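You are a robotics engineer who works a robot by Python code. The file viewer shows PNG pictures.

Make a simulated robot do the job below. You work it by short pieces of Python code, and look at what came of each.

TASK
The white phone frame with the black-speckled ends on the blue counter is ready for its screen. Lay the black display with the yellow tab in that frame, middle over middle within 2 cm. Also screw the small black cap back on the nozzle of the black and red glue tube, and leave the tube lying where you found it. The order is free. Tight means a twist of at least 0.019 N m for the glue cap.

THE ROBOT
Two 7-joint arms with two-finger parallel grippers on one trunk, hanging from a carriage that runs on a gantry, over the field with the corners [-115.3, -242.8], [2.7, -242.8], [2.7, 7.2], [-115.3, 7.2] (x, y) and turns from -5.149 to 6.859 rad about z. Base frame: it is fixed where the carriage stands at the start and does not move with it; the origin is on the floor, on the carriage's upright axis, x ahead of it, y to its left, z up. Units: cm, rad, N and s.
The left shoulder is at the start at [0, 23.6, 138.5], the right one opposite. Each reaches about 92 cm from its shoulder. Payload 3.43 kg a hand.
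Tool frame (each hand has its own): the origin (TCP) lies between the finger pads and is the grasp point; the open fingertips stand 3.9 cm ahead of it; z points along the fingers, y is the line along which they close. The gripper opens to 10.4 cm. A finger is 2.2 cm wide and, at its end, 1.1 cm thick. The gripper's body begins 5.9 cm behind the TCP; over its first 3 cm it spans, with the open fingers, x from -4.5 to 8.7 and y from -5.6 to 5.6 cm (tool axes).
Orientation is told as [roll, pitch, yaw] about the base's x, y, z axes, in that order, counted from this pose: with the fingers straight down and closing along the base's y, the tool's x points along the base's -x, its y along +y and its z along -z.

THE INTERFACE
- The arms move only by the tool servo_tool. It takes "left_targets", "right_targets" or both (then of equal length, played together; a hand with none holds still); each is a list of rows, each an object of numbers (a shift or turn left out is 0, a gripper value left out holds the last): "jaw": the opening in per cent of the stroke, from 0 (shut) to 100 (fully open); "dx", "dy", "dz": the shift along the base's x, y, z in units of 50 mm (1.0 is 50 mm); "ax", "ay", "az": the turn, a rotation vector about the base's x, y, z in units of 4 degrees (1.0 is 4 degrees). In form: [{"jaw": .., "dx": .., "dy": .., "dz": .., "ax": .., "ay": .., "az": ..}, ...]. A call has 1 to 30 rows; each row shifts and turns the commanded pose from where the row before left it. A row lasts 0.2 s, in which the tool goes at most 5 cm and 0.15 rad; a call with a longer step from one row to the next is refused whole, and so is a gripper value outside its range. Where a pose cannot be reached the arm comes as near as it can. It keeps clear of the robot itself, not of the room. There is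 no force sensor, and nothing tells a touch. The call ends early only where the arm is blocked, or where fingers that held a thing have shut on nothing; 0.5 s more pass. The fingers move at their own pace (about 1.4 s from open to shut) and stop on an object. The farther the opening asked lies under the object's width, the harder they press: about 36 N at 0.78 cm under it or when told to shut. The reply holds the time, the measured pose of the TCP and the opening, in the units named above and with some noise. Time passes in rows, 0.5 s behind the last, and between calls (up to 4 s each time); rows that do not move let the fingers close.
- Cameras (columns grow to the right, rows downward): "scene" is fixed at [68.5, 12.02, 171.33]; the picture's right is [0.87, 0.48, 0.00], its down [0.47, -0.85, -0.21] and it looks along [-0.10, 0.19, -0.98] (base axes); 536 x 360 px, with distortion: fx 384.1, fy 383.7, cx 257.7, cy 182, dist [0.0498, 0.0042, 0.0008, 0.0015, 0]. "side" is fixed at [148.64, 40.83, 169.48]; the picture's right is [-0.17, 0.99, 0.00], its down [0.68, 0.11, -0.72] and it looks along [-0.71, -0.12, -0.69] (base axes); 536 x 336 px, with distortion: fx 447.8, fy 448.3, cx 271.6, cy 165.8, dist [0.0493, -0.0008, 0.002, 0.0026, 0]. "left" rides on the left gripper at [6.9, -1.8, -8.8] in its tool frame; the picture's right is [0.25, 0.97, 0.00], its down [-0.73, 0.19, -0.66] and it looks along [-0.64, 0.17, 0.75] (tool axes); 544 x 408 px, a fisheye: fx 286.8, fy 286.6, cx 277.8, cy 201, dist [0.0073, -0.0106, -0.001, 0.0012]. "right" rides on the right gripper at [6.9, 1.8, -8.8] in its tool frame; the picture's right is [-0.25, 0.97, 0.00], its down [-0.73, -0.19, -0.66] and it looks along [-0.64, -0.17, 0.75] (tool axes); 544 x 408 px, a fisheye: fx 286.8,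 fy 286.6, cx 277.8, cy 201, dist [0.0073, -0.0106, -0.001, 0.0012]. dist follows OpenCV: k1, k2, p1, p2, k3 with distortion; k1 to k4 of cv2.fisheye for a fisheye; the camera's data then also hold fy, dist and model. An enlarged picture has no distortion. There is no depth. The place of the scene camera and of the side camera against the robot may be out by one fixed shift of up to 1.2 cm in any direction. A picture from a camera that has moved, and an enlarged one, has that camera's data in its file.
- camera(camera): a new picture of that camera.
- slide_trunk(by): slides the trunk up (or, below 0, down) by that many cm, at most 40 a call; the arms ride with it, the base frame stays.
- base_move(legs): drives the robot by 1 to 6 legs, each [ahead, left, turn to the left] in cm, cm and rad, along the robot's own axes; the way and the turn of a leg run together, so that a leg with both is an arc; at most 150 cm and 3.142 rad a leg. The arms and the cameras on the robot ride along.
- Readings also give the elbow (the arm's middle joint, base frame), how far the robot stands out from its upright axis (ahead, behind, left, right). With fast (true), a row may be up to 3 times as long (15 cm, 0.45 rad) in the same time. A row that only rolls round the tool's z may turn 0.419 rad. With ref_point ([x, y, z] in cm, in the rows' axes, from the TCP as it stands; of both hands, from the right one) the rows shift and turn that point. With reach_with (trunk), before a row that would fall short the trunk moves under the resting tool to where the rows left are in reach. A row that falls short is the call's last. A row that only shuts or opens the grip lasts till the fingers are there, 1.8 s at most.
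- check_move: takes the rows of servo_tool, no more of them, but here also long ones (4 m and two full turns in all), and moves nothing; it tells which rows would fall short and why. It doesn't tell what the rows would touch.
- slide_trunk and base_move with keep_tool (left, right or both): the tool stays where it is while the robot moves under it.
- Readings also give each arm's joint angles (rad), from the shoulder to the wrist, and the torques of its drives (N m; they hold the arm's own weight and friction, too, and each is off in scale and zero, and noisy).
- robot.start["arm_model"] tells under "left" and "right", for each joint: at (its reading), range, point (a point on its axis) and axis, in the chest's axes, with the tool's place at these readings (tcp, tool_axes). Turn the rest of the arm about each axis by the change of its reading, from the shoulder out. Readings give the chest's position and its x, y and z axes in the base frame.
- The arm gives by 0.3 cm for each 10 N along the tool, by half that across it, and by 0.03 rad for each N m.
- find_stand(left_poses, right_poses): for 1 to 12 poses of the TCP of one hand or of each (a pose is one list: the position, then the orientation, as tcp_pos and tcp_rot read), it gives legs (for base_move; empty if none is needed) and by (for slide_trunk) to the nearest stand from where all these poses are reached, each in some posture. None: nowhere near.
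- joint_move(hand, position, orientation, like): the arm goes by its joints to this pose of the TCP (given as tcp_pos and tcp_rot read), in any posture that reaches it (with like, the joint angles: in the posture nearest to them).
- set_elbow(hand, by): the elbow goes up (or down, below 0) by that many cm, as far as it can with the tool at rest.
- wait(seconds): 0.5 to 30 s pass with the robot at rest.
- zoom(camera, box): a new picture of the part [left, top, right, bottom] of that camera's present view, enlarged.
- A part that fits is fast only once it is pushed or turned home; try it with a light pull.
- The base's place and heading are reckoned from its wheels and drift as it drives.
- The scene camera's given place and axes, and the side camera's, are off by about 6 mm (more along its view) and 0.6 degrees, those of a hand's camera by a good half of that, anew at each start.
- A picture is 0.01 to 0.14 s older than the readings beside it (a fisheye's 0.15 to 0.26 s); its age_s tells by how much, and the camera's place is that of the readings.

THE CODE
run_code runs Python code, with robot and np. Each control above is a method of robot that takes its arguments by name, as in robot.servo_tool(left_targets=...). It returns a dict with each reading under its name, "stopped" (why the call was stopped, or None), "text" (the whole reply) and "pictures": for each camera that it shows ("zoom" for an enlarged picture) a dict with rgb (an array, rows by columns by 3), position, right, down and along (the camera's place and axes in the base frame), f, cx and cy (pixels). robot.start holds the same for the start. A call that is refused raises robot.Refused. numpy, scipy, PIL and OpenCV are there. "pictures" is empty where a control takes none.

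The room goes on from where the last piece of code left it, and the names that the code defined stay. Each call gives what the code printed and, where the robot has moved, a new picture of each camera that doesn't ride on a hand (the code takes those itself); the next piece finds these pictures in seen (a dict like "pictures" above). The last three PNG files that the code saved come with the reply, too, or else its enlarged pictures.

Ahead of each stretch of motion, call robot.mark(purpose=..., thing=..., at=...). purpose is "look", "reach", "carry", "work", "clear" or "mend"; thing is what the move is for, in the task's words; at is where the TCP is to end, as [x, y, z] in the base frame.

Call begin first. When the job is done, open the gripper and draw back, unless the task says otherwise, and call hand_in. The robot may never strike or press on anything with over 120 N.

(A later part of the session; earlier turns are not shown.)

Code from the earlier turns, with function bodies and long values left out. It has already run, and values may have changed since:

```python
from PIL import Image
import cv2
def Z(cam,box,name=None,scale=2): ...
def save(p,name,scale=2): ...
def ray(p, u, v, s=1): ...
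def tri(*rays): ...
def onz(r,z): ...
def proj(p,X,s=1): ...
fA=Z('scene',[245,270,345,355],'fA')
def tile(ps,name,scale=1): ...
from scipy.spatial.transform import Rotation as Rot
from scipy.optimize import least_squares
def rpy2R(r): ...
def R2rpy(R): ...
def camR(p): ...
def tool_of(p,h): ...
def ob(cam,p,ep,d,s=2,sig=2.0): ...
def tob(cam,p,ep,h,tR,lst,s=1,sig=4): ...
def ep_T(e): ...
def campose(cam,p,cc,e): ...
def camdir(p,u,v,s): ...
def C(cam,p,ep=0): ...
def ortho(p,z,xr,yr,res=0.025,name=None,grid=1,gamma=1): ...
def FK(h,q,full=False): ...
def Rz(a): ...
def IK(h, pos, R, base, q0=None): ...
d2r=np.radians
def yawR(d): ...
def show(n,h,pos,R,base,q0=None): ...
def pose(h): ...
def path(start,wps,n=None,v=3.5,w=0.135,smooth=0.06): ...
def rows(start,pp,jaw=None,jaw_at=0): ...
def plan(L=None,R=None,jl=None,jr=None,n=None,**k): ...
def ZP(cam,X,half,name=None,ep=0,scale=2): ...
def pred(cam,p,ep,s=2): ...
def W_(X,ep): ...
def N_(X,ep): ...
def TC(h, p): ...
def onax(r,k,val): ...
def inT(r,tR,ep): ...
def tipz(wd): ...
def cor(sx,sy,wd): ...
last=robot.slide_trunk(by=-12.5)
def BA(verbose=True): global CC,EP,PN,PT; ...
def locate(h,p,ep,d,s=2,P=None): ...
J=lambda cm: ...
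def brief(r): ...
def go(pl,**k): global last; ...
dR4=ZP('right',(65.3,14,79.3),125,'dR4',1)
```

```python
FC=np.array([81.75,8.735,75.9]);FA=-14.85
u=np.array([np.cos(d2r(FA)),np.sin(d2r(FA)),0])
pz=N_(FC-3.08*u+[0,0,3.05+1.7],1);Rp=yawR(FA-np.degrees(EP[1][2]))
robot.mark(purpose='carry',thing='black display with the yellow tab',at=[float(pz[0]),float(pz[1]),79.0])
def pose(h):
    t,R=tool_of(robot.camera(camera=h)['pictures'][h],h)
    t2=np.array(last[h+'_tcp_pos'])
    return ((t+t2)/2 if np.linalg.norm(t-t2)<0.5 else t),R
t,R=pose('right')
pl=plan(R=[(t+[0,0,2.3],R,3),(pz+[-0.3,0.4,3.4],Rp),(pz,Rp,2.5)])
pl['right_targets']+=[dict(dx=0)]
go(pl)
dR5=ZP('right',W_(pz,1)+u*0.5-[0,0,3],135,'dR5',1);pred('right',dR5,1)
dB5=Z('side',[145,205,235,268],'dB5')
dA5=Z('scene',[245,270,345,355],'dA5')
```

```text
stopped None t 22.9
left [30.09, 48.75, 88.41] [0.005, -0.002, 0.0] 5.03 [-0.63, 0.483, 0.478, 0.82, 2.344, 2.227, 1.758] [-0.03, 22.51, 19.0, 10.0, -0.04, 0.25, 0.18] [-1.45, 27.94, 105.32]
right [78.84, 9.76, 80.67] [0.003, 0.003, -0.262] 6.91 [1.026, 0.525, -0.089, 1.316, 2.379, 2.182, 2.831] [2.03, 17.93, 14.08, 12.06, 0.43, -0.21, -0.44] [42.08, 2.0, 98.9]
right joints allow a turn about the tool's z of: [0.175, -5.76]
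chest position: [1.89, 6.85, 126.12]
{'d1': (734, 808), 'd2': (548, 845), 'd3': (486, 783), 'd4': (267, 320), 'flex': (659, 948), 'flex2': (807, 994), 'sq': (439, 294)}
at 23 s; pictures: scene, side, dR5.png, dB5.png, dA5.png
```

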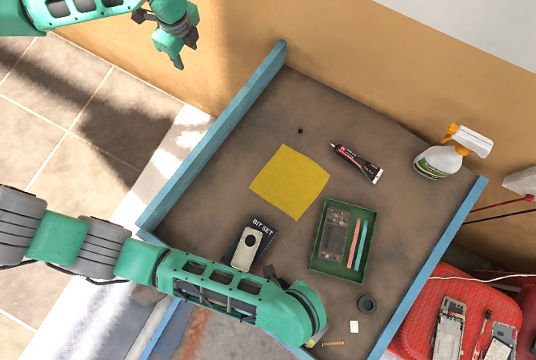

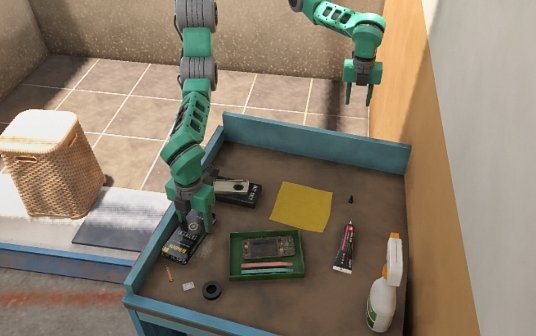

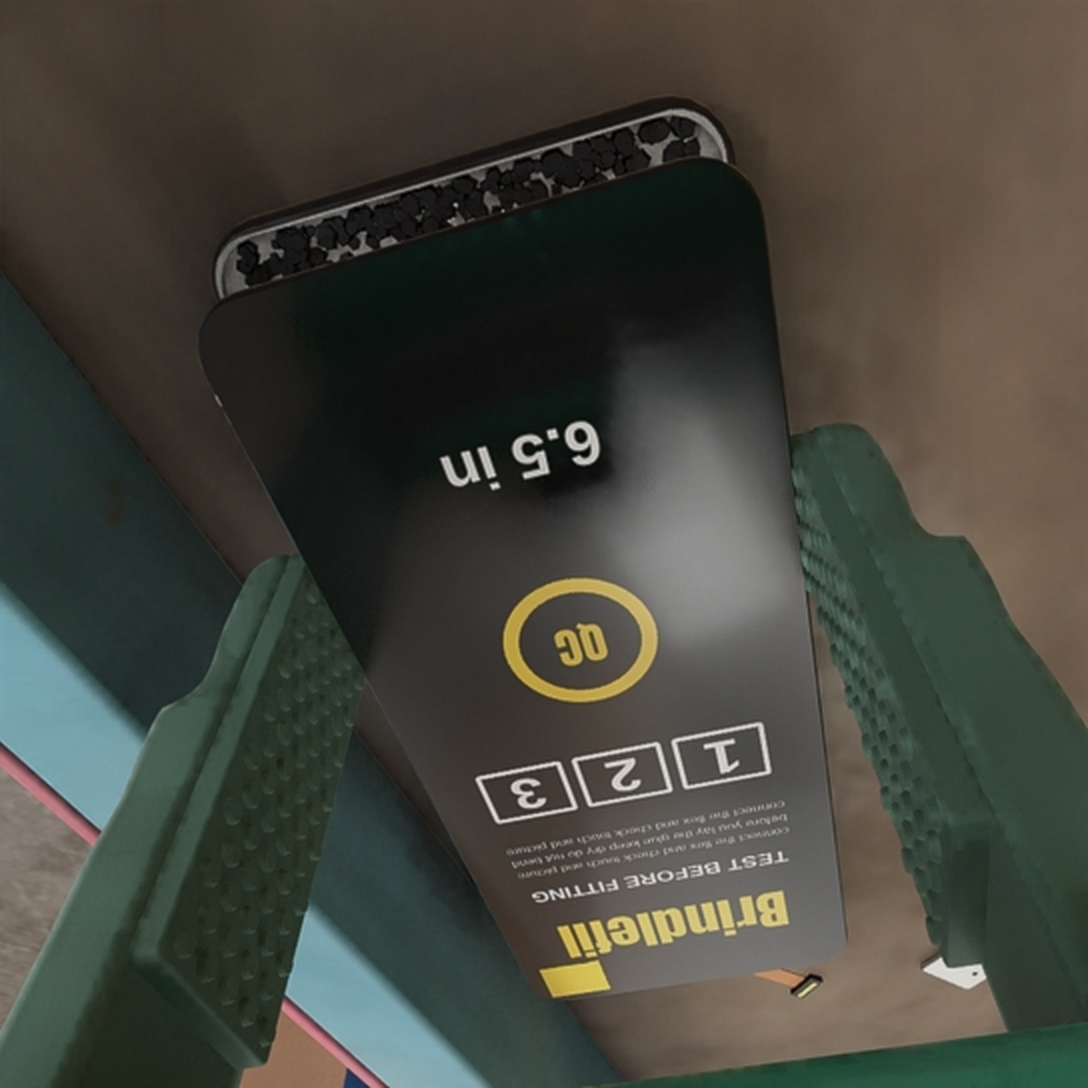

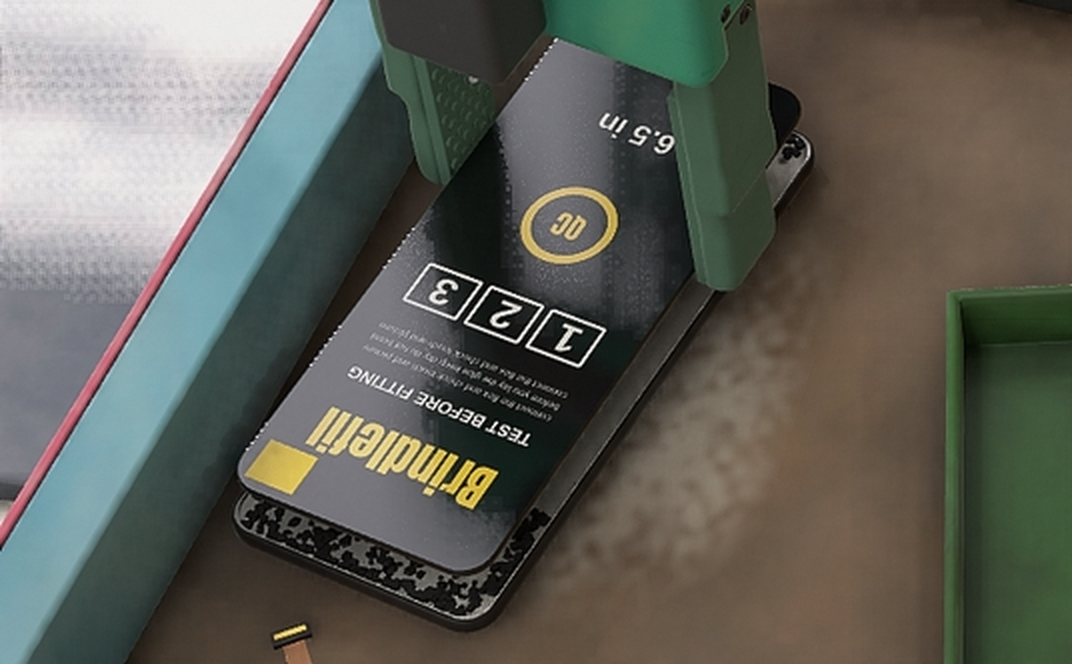

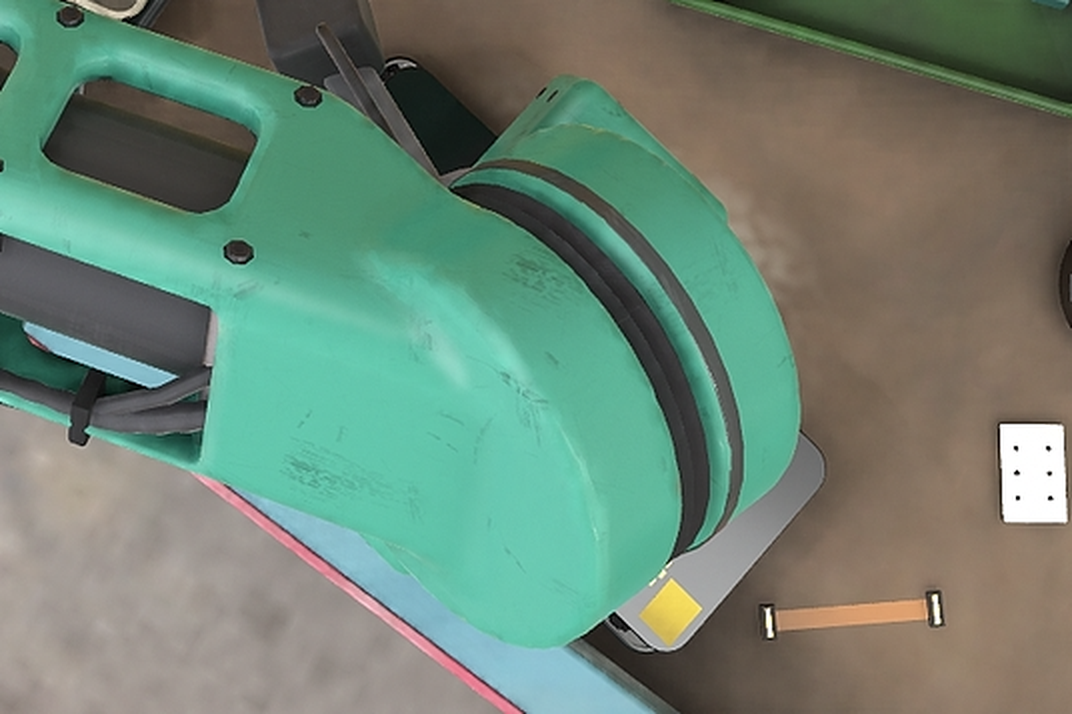

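```python
DC0=PT['QC']+np.array([0,1.83,0]);DM={k:PT[k]-DC0 for k in('QC','n1','n2','n1tl','tab')}
def fitdisp(obs,x0):
    def f(x):
        R=Rot.from_euler('xyz',x[3:]).as_matrix()
        return np.concatenate([proj(q,x[:3]+R@DM[k],2)-uv for q,d in obs for k,uv in d.items()]+[x[3:5]/0.01])
    r=least_squares(f,x0,x_scale='jac');print(r.x[:3],np.degrees(r.x[3:]),np.abs(r.fun).max());return r.x
x=fitdisp([(C('side',dB5),{'QC':(569,225),'n1':(567,339),'n2':(504,315),'n1tl':(582,369),'tab':(281,467)}),(C('scene',dA5),{'tab':(670,612)})],[81.7,8.7,78,0,0,d2r(-104.85)])
q=TC('right',dR5)
Rdt=np.array([[0,-1,0],[-1,0,0],[0,0,-1.]])
d5={'QC':(581,643),'n1':(722,755),'n1tl':(771,771),'n2':(623,774),'tab':(574,979)}
r=least_squares(lambda x:np.concatenate([proj(q,x[:3]+Rot.from_rotvec(x[3:]).as_matrix()@Rdt@DM[k],2)-uv for k,uv in d5.items()]+[x[3:]/0.02]),[-3,0,2.8,0,0,0]);print('in tool',r.x[:3],np.degrees(r.x[3:]),np.abs(r.fun).max())
t,R=tool_of(dR5,'right');print('by arm',W_(t+R@r.x[:3],1),t)
a=ortho(C('right',dR5,1),76.0,(72,78),(6,15),res=0.012,gamma=0.6);b=ortho(C('scene',fA),76.0,(72,78),(6,15),res=0.012)
Image.fromarray(np.hstack([a,b])).save('o1.png')
```

```text
[81.873  8.935 77.996] [  -0.329   -0.257 -104.845] 1.7223412857136964
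in tool [-3.048  0.03   2.703] [ 0.513  0.21  -0.071] 1.1507164072138494
by arm [81.928  8.942 77.861] [78.961  9.581 80.568]
at 23 s; pictures: o1.png
```

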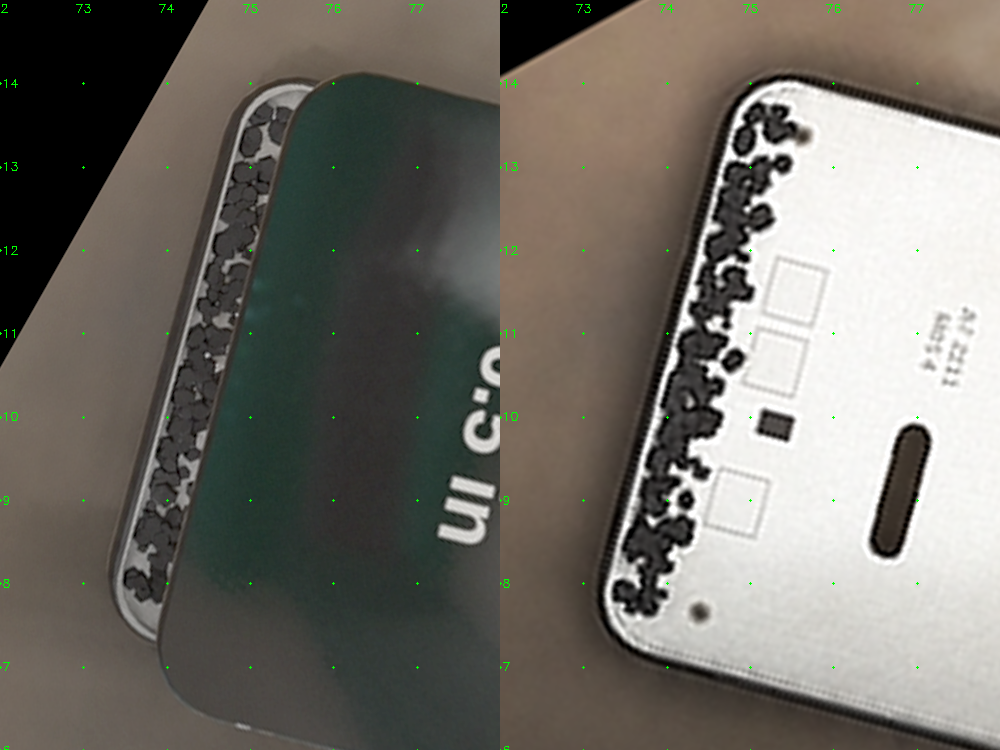

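```python
def drow(d,**k):return dict(dx=float(d[0]/5),dy=float(d[1]/5),dz=float(d[2]/5),**k)
go(dict(right_targets=[drow((-0.06,-0.1,-0.4)),drow((-0.06,-0.1,-0.5)),drow((0,0,-0.4)),drow((0,0,-0.27)),drow((0,0,-0.15)),drow((0,0,0))]))
dB6=Z('side',[145,205,235,268],'dB6')
dA6=Z('scene',[245,270,345,355],'dA6')
dR6=ZP('right',W_(pz,1)+u*0.0-[0,0,4.7],135,'dR6',1)
```

```text
stopped None t 24.2
left [30.12, 48.75, 88.42] [0.005, -0.002, 0.0] 5.03 [-0.63, 0.483, 0.478, 0.82, 2.344, 2.227, 1.759] [-0.19, 22.11, 18.67, 9.68, -0.03, 0.14, 0.19] [-1.0, 27.99, 105.62]
right [78.77, 9.28, 79.28] [0.001, -0.002, -0.261] 6.91 [1.03, 0.515, -0.099, 1.307, 2.407, 2.133, 2.855] [2.27, 15.83, 12.36, 9.74, 0.25, -0.47, -0.46] [41.6, 2.4, 98.85]
right joints allow a turn about the tool's z of: [0.0, -5.76]
chest position: [1.91, 6.85, 126.14]
at 24 s; pictures: scene, side, dB6.png, dA6.png, dR6.png
```

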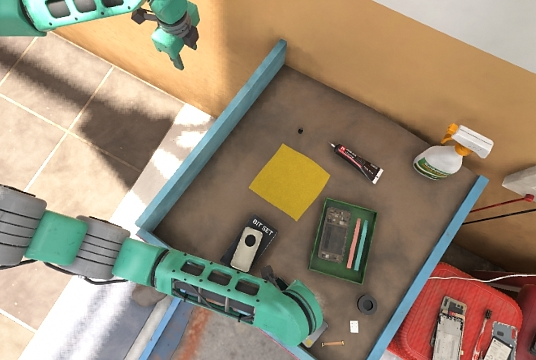

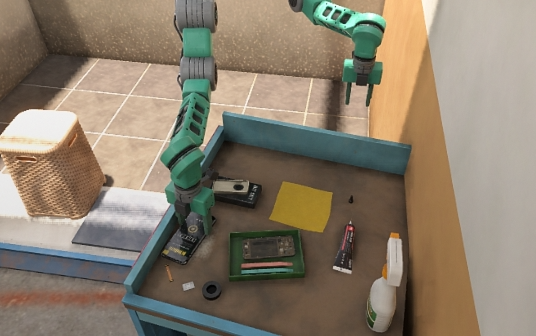

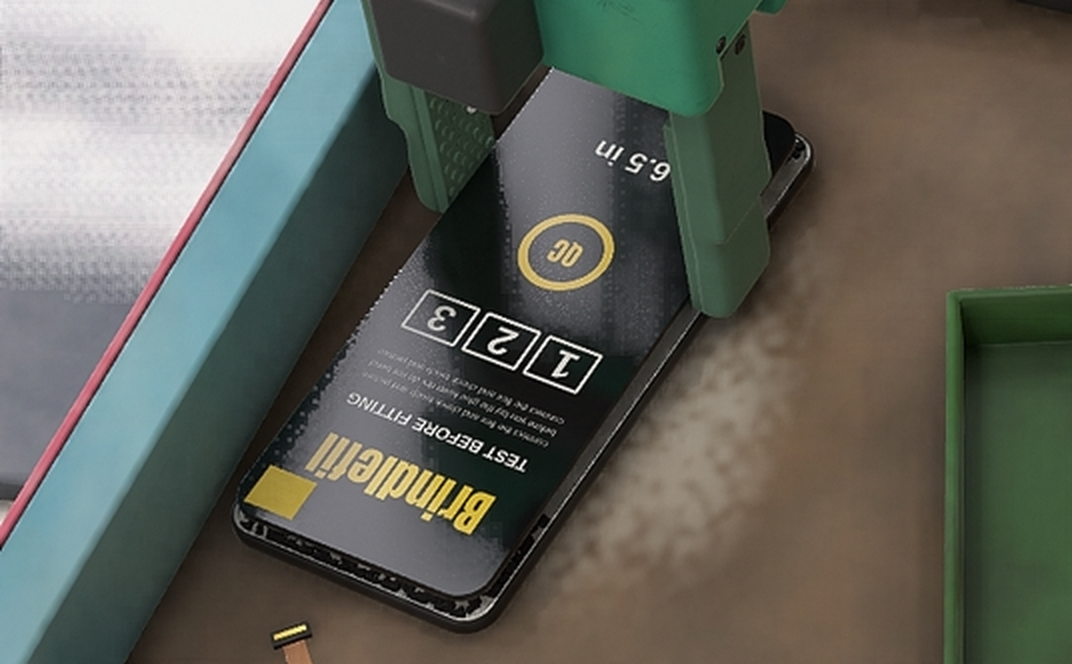

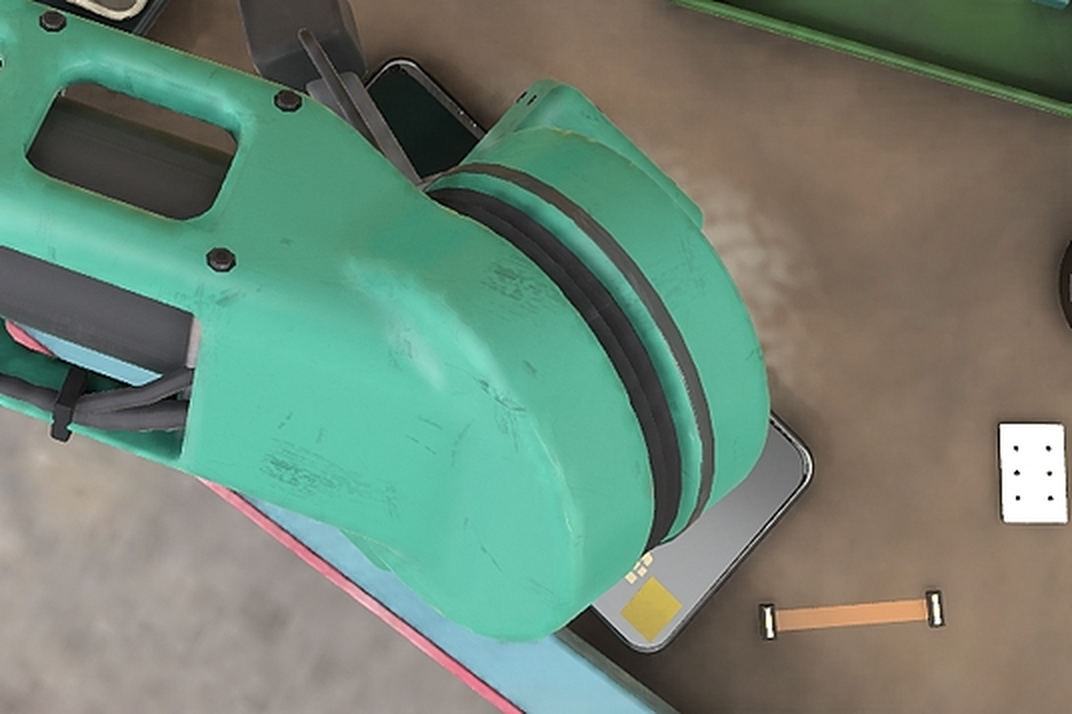

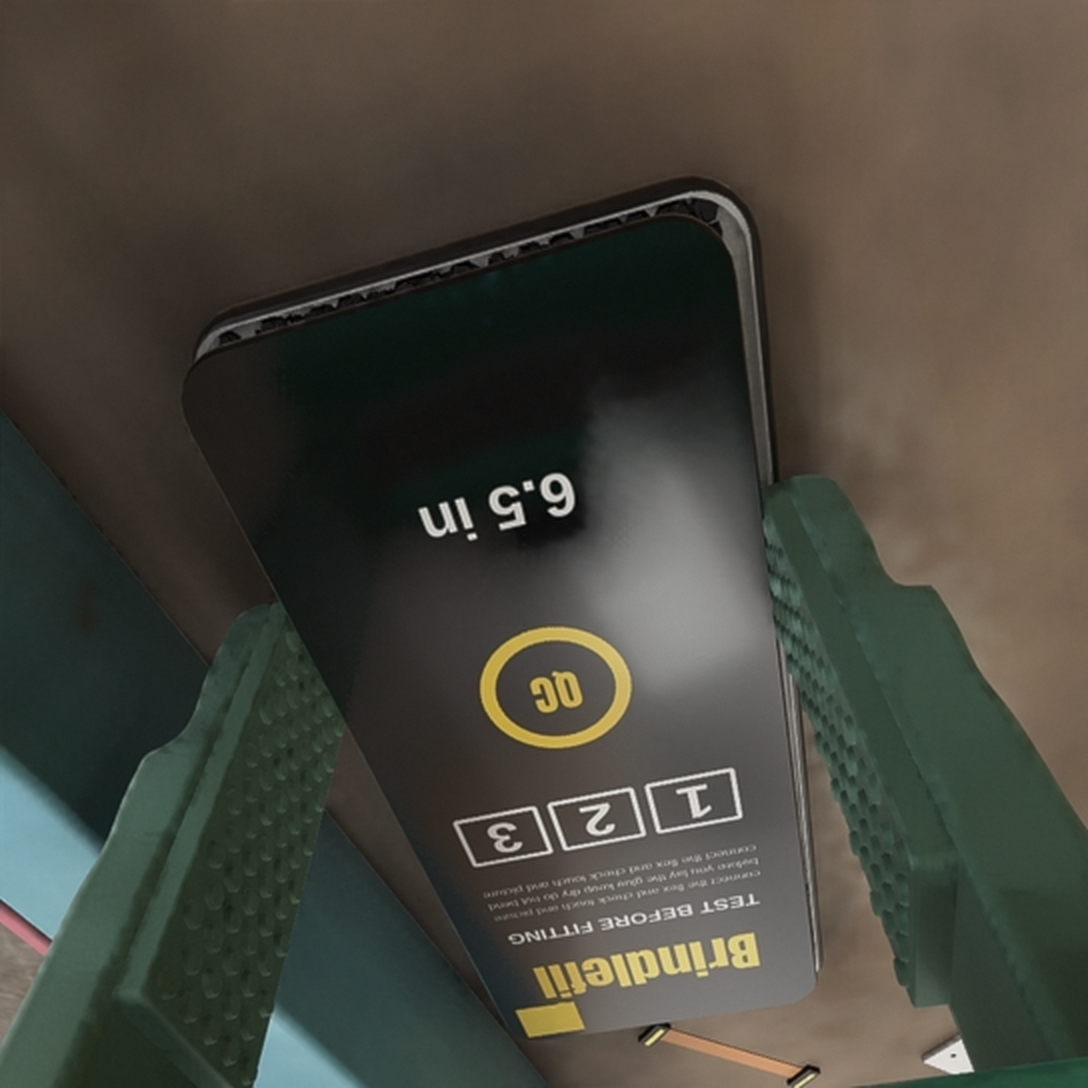

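```python
x=fitdisp([(C('side',dB6),{'QC':(565,253),'n1':(564,365),'n2':(502,341),'n1tl':(579,394),'tab':(280,491)}),(C('scene',dA6),{'tab':(651,608)})],[81.7,8.7,78,0,0,d2r(-104.85)])
print(pose('right'))
a=ortho(C('scene',dA6),76.55,(72,92),(2,16),res=0.02,gamma=0.6,name='o1')
```

```text
[81.637  8.605 76.587] [   0.302   -0.281 -104.588] 1.7309739772410921
(array([78.732,  9.286, 79.265]), array([[-0.966,  0.26 , -0.   ],
       [ 0.26 ,  0.966,  0.003],
       [ 0.001,  0.003, -1.   ]]))
at 24 s; pictures: o1.png
```

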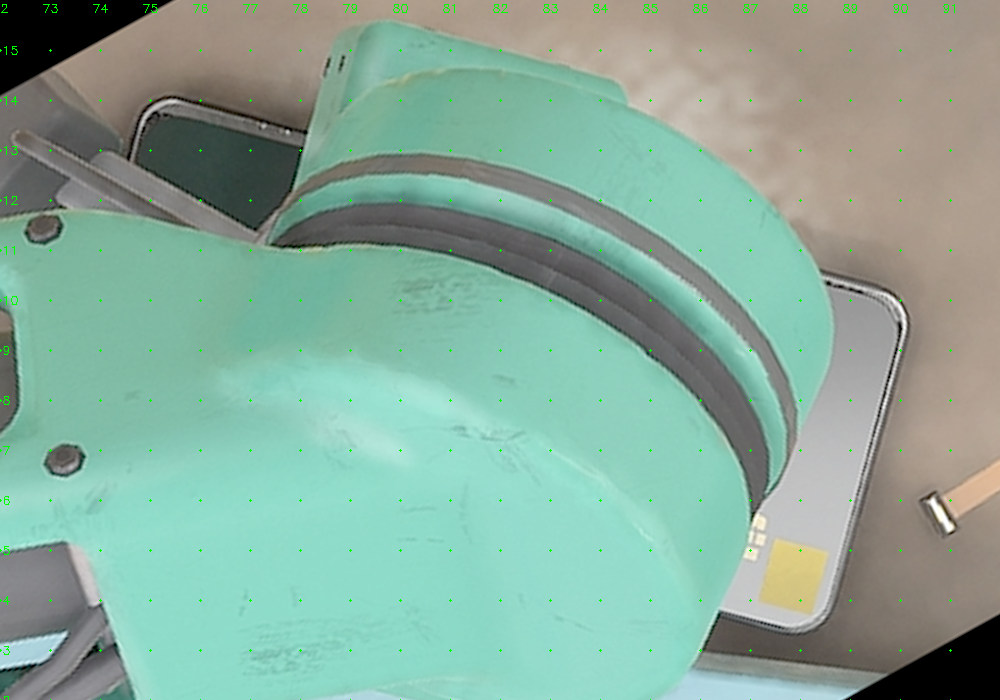

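```python
go(dict(right_targets=[drow((0.02,0.03,0.25)),drow((0.05,0.10,0.08)),drow((0,0,0))]))
dB7=Z('side',[145,205,235,268],'dB7')
dA7=Z('scene',[245,270,345,355],'dA7')
def track(p0,p1,uv,h=14,sr=25):
    a=cv2.resize(p0['rgb'].astype(np.uint8),None,fx=2,fy=2,interpolation=cv2.INTER_CUBIC);b=cv2.resize(p1['rgb'].astype(np.uint8),None,fx=2,fy=2,interpolation=cv2.INTER_CUBIC)
    u_,v_=uv;T=a[v_-2*h:v_+2*h+1,u_-2*h:u_+2*h+1];y0=max(0,v_-2*h-sr);x0=max(0,u_-2*h-sr)
    m=cv2.matchTemplate(b[y0:v_+2*h+sr+1,x0:u_+2*h+sr+1],T,cv2.TM_CCOEFF_NORMED);_,s,_,l=cv2.minMaxLoc(m)
    return (x0+l[0]+2*h,y0+l[1]+2*h)
ob_=[(C('side',dB7),{k:track(dB6,dB7,v) for k,v in {'QC':(565,253),'n1':(564,365),'n2':(502,341),'n1tl':(579,394),'tab':(280,491)}.items()}),(C('scene',dA7),{'tab':track(dA6,dA7,(651,608))})]
x=fitdisp(ob_,x)
```

```text
stopped None t 25.0
left [30.1, 48.74, 88.41] [0.005, 0.0, 0.0] 5.03 [-0.63, 0.483, 0.478, 0.82, 2.344, 2.227, 1.758] [-0.18, 22.27, 18.88, 10.05, -0.03, 0.22, 0.2] [-1.05, 28.09, 105.63]
right [78.71, 9.44, 79.22] [-0.001, 0.0, -0.259] 6.91 [1.028, 0.518, -0.099, 1.302, 2.405, 2.133, 2.857] [1.89, 17.82, 13.45, 10.71, 0.56, -0.23, -0.46] [41.52, 2.22, 98.79]
right joints allow a turn about the tool's z of: [0.0, -5.76]
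chest position: [1.9, 6.85, 126.12]
[81.676  8.717 76.582] [   0.316   -0.261 -104.619] 1.7289901544493205
at 25 s; pictures: scene, side, dB7.png, dA7.png
```

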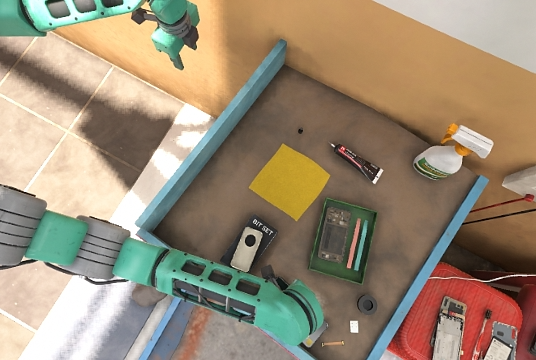

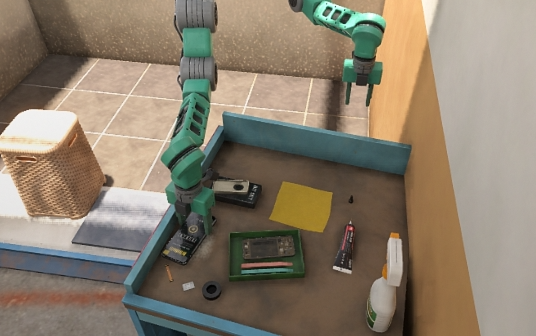

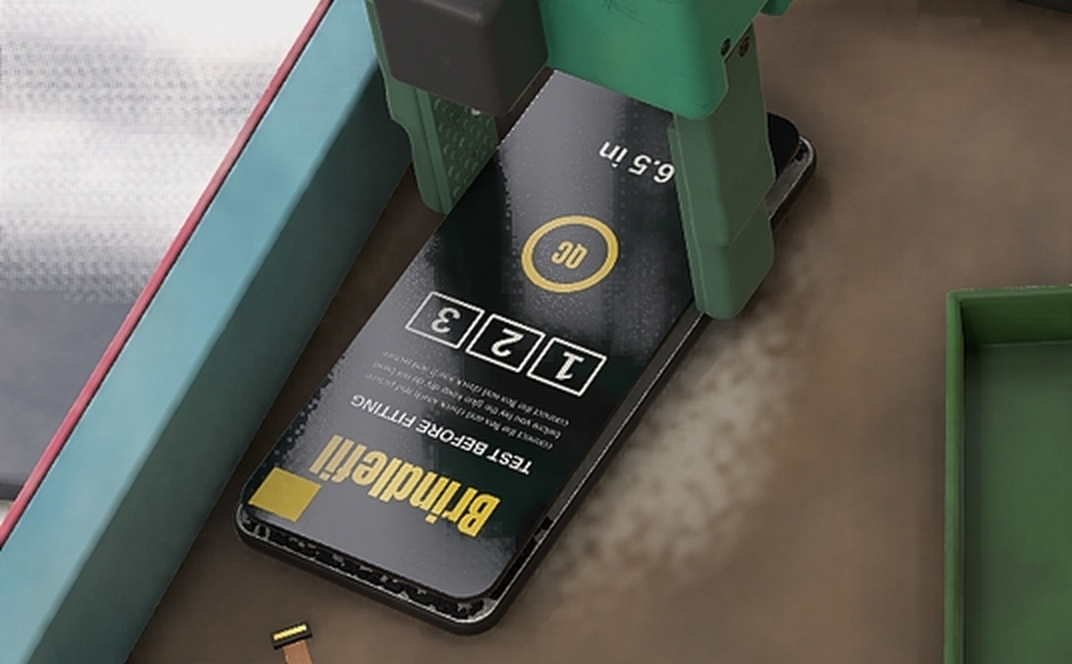

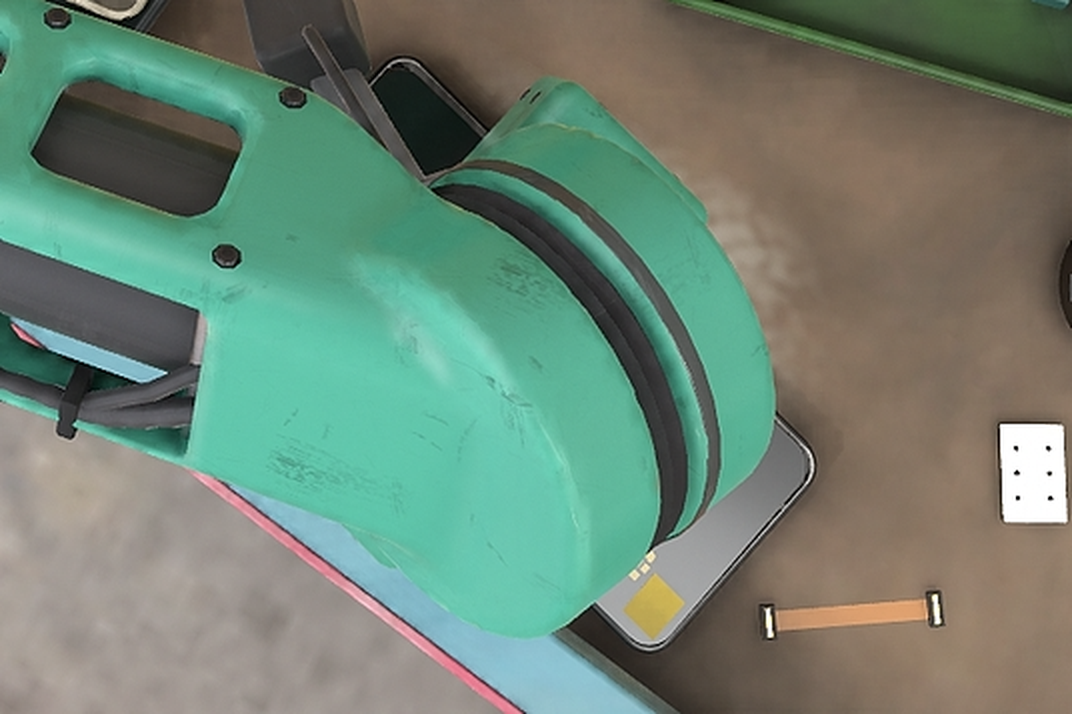

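```python
t,R=pose('right')
robot.mark(purpose='clear',thing='black display with the yellow tab',at=[float(t[0]),float(t[1])+0.3,85.5])
go(dict(right_targets=[drow((0,0,0.1),jaw=J(7.6)),dict(jaw=J(7.6)),drow((0,0,0.05)),drow((0,0,0)),drow((0,0,0.3)),drow((0,0,1.2)),drow((0,0.1,2.2)),drow((0,0.2,2.2))]))
dB8=Z('side',[145,205,235,268],'dB8')
dR8=ZP('right',(79.5,9.3,76),105,'dR8',1)
```

```text
stopped None t 26.9
left [30.11, 48.75, 88.41] [0.005, -0.002, 0.0] 5.03 [-0.63, 0.483, 0.478, 0.82, 2.344, 2.227, 1.758] [-0.13, 21.63, 18.63, 10.16, -0.07, 0.29, 0.22] [-1.05, 28.09, 105.63]
right [78.72, 9.89, 85.28] [-0.002, 0.004, -0.261] 7.62 [1.021, 0.511, -0.023, 1.37, 2.25, 2.374, 2.71] [1.48, 18.29, 13.46, 10.56, 0.34, -0.18, -0.6] [42.41, 2.58, 99.13]
right joints allow a turn about the tool's z of: [0.175, -5.76]
chest position: [1.9, 6.85, 126.12]
at 27 s; pictures: scene, side, dB8.png, dR8.png
```

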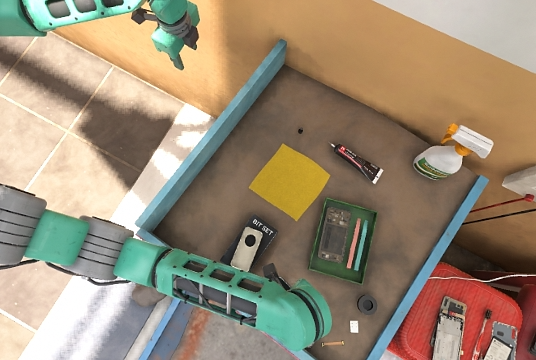

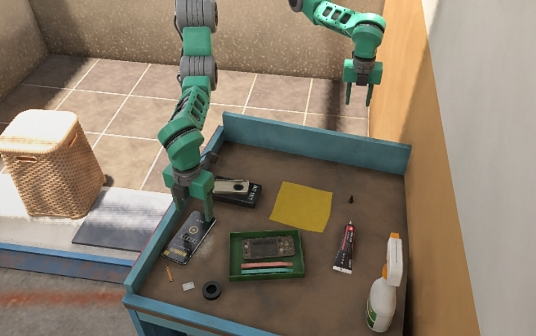

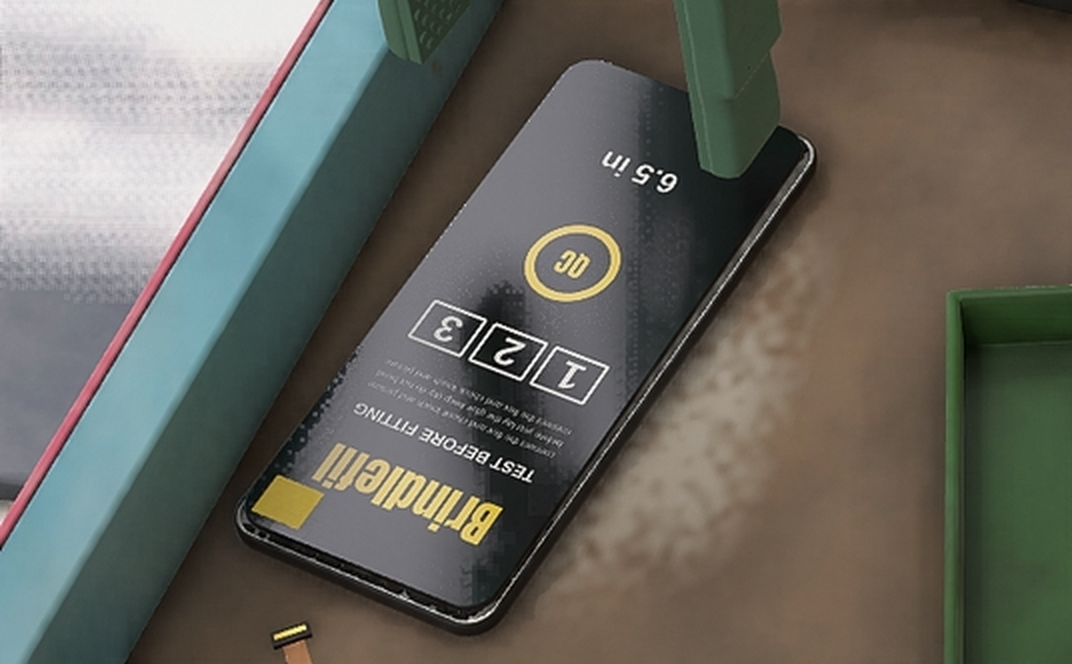

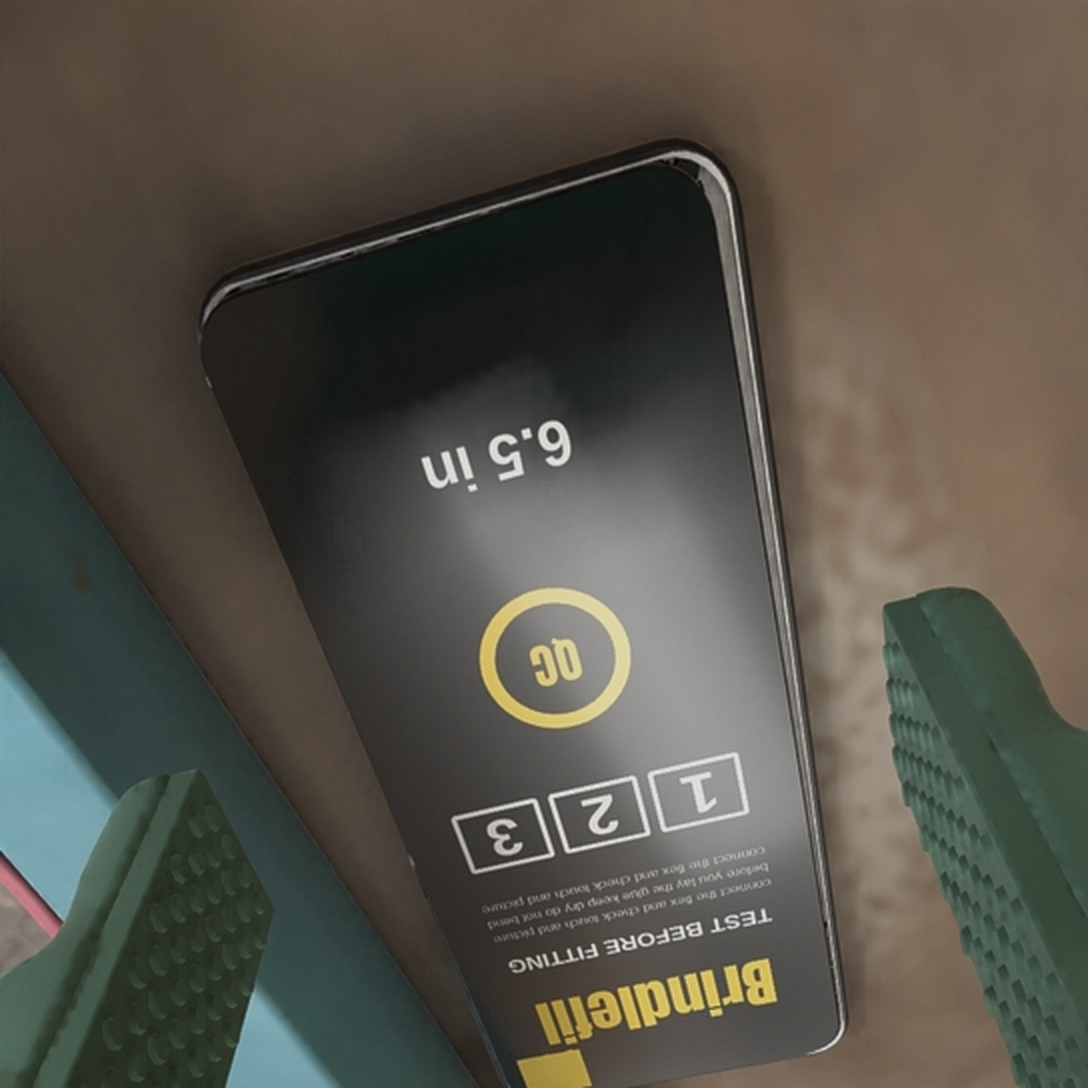

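```python
cap=PT['captop'].copy()
h0=N_((cap[0],cap[1],81.4),1)
robot.mark(purpose='reach',thing='small black cap',at=[float(h0[0]),float(h0[1]),77.9])
pl=plan(R=[(h0+[1.2,-3,3.5],yawR(92)),(h0,yawR(100),1.5)],jr=2.4)
pl['right_targets']+=[dict(dx=0),dict(dx=0)]
c=robot.check_move(**pl)['text'];print(len(pl['right_targets']),c)
if 'every row' in c:
    go(pl)
    cR1=ZP('right',cap-[0,0,0.6],55,'cR1',1);pred('right',cR1,1)
    cB1=ZP('side',cap+[0,0,0.5],28,'cB1',1)
    dA9=Z('scene',[245,270,345,355],'dA9')
```

```text
20 every row is in reach
stopped None t 31.2
left [30.09, 48.75, 88.41] [0.005, 0.0, 0.0] 5.03 [-0.63, 0.483, 0.478, 0.82, 2.344, 2.227, 1.758] [-0.28, 22.26, 18.75, 9.76, -0.02, 0.18, 0.21] [-1.05, 28.09, 105.63]
right [62.74, 48.97, 81.71] [-0.003, -0.003, 1.749] 2.39 [0.305, 0.833, -0.096, 0.866, 2.506, 1.951, 1.67] [1.81, 21.35, 15.07, 10.68, 0.39, -0.18, -0.58] [39.58, 19.31, 105.63]
right joints allow a turn about the tool's z of: [1.222, -4.712]
chest position: [1.89, 6.85, 126.12]
{'captop': (541, 632)}
at 31 s; pictures: scene, side, cR1.png, cB1.png, dA9.png
```

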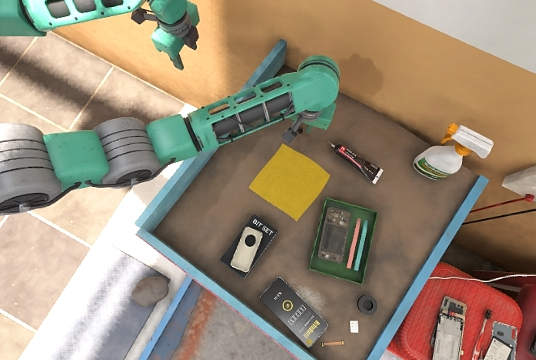

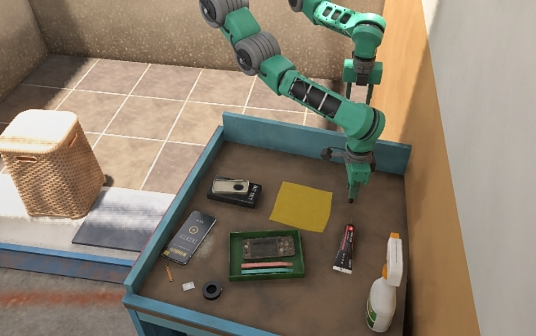

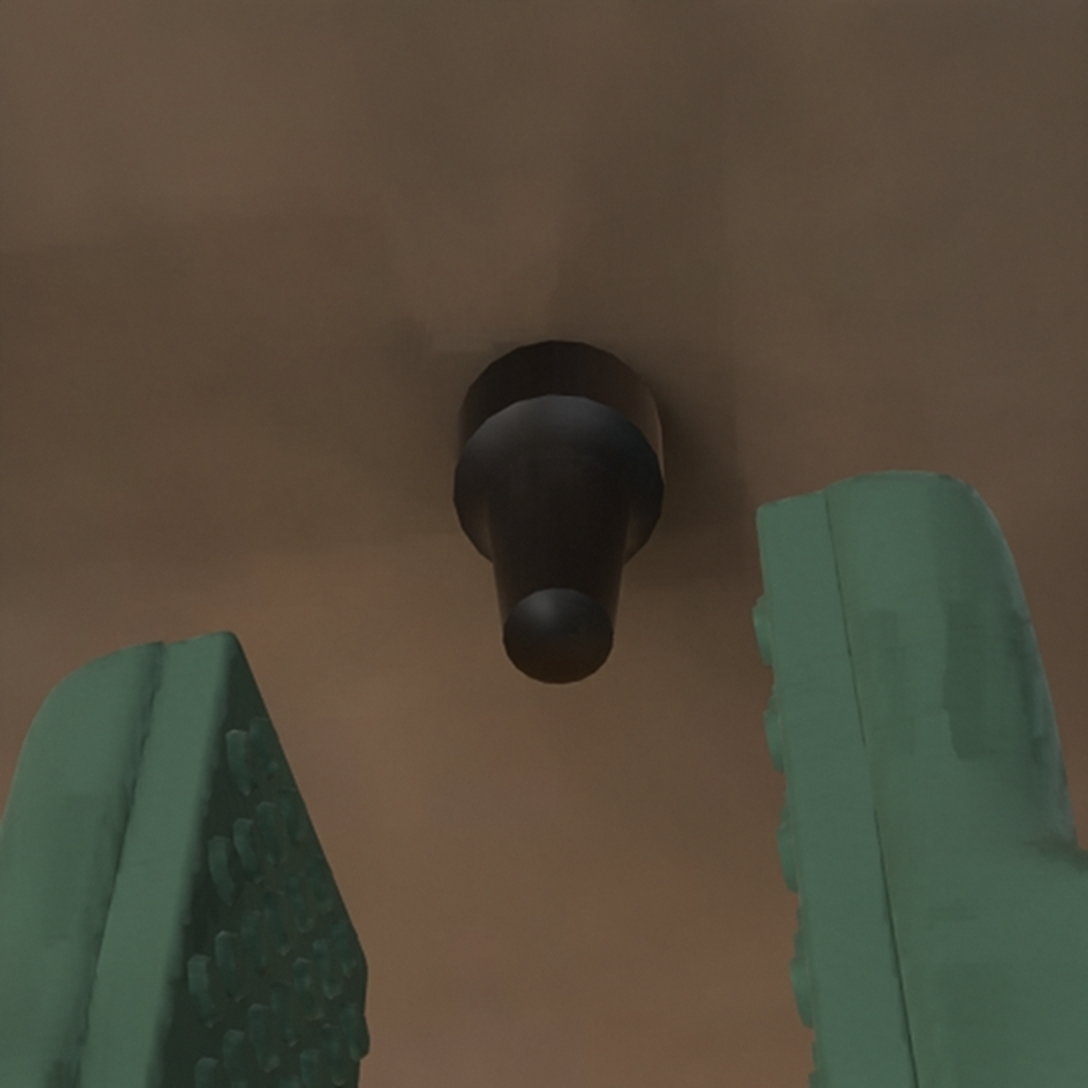

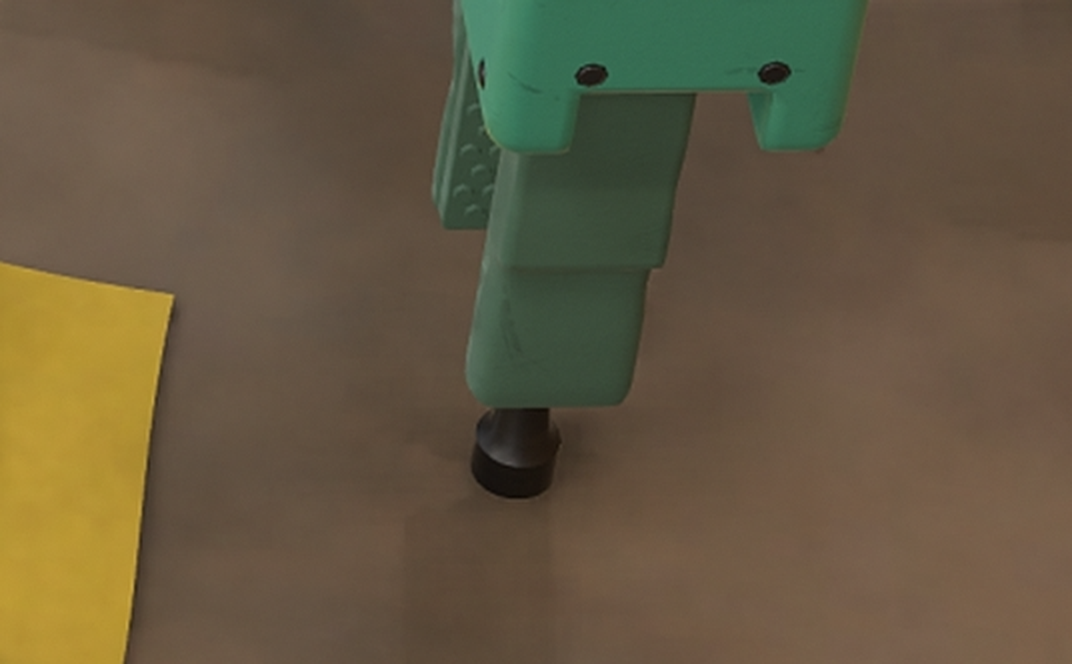

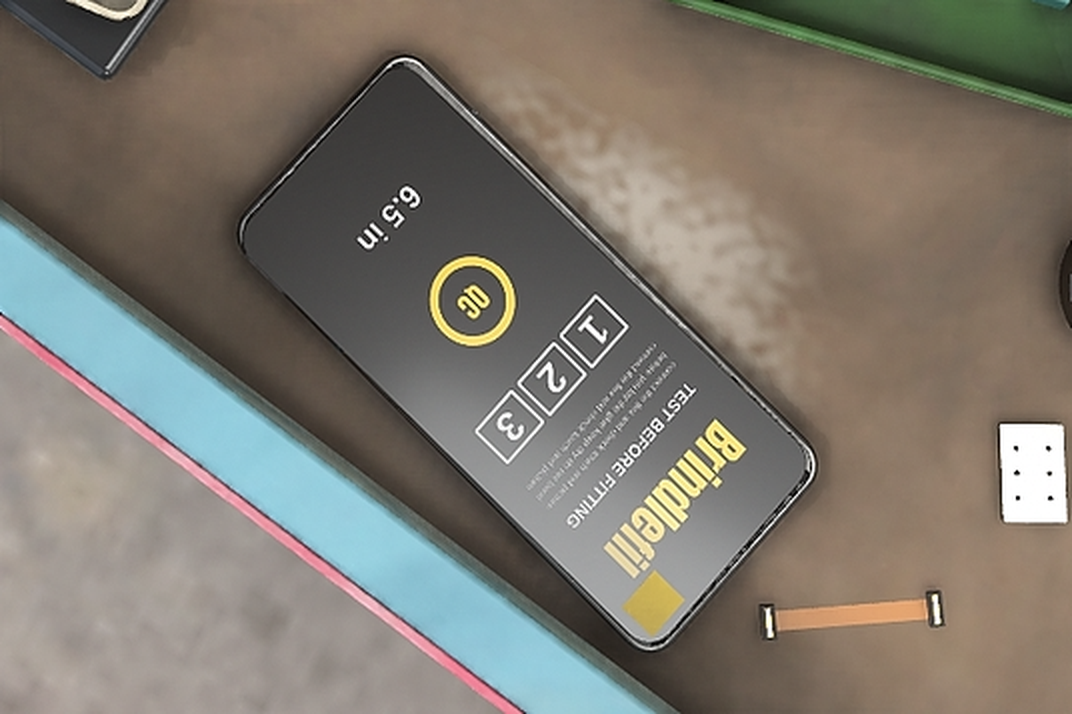

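```python
wR1=Z('right',[40,30,380,370],'wR1');pred('right',wR1,1)
tR2=ZP('right',(71.5,49.4,77),40,'tR2',1);pred('right',tR2,1)
cL2=ZP('left',cap+[0,0,3],40,'cL2',1)
```

```text
{'PG': (347, 494), 'captop': (797, 451), 'clothC': (196, 157), 'clothD': (893, 186), 'crimpR': (55, 491), 'tip': (509, 468)}
{'PG': (24, 730), 'tip': (790, 611)}
at 31 s; pictures: wR1.png, tR2.png, cL2.png
```

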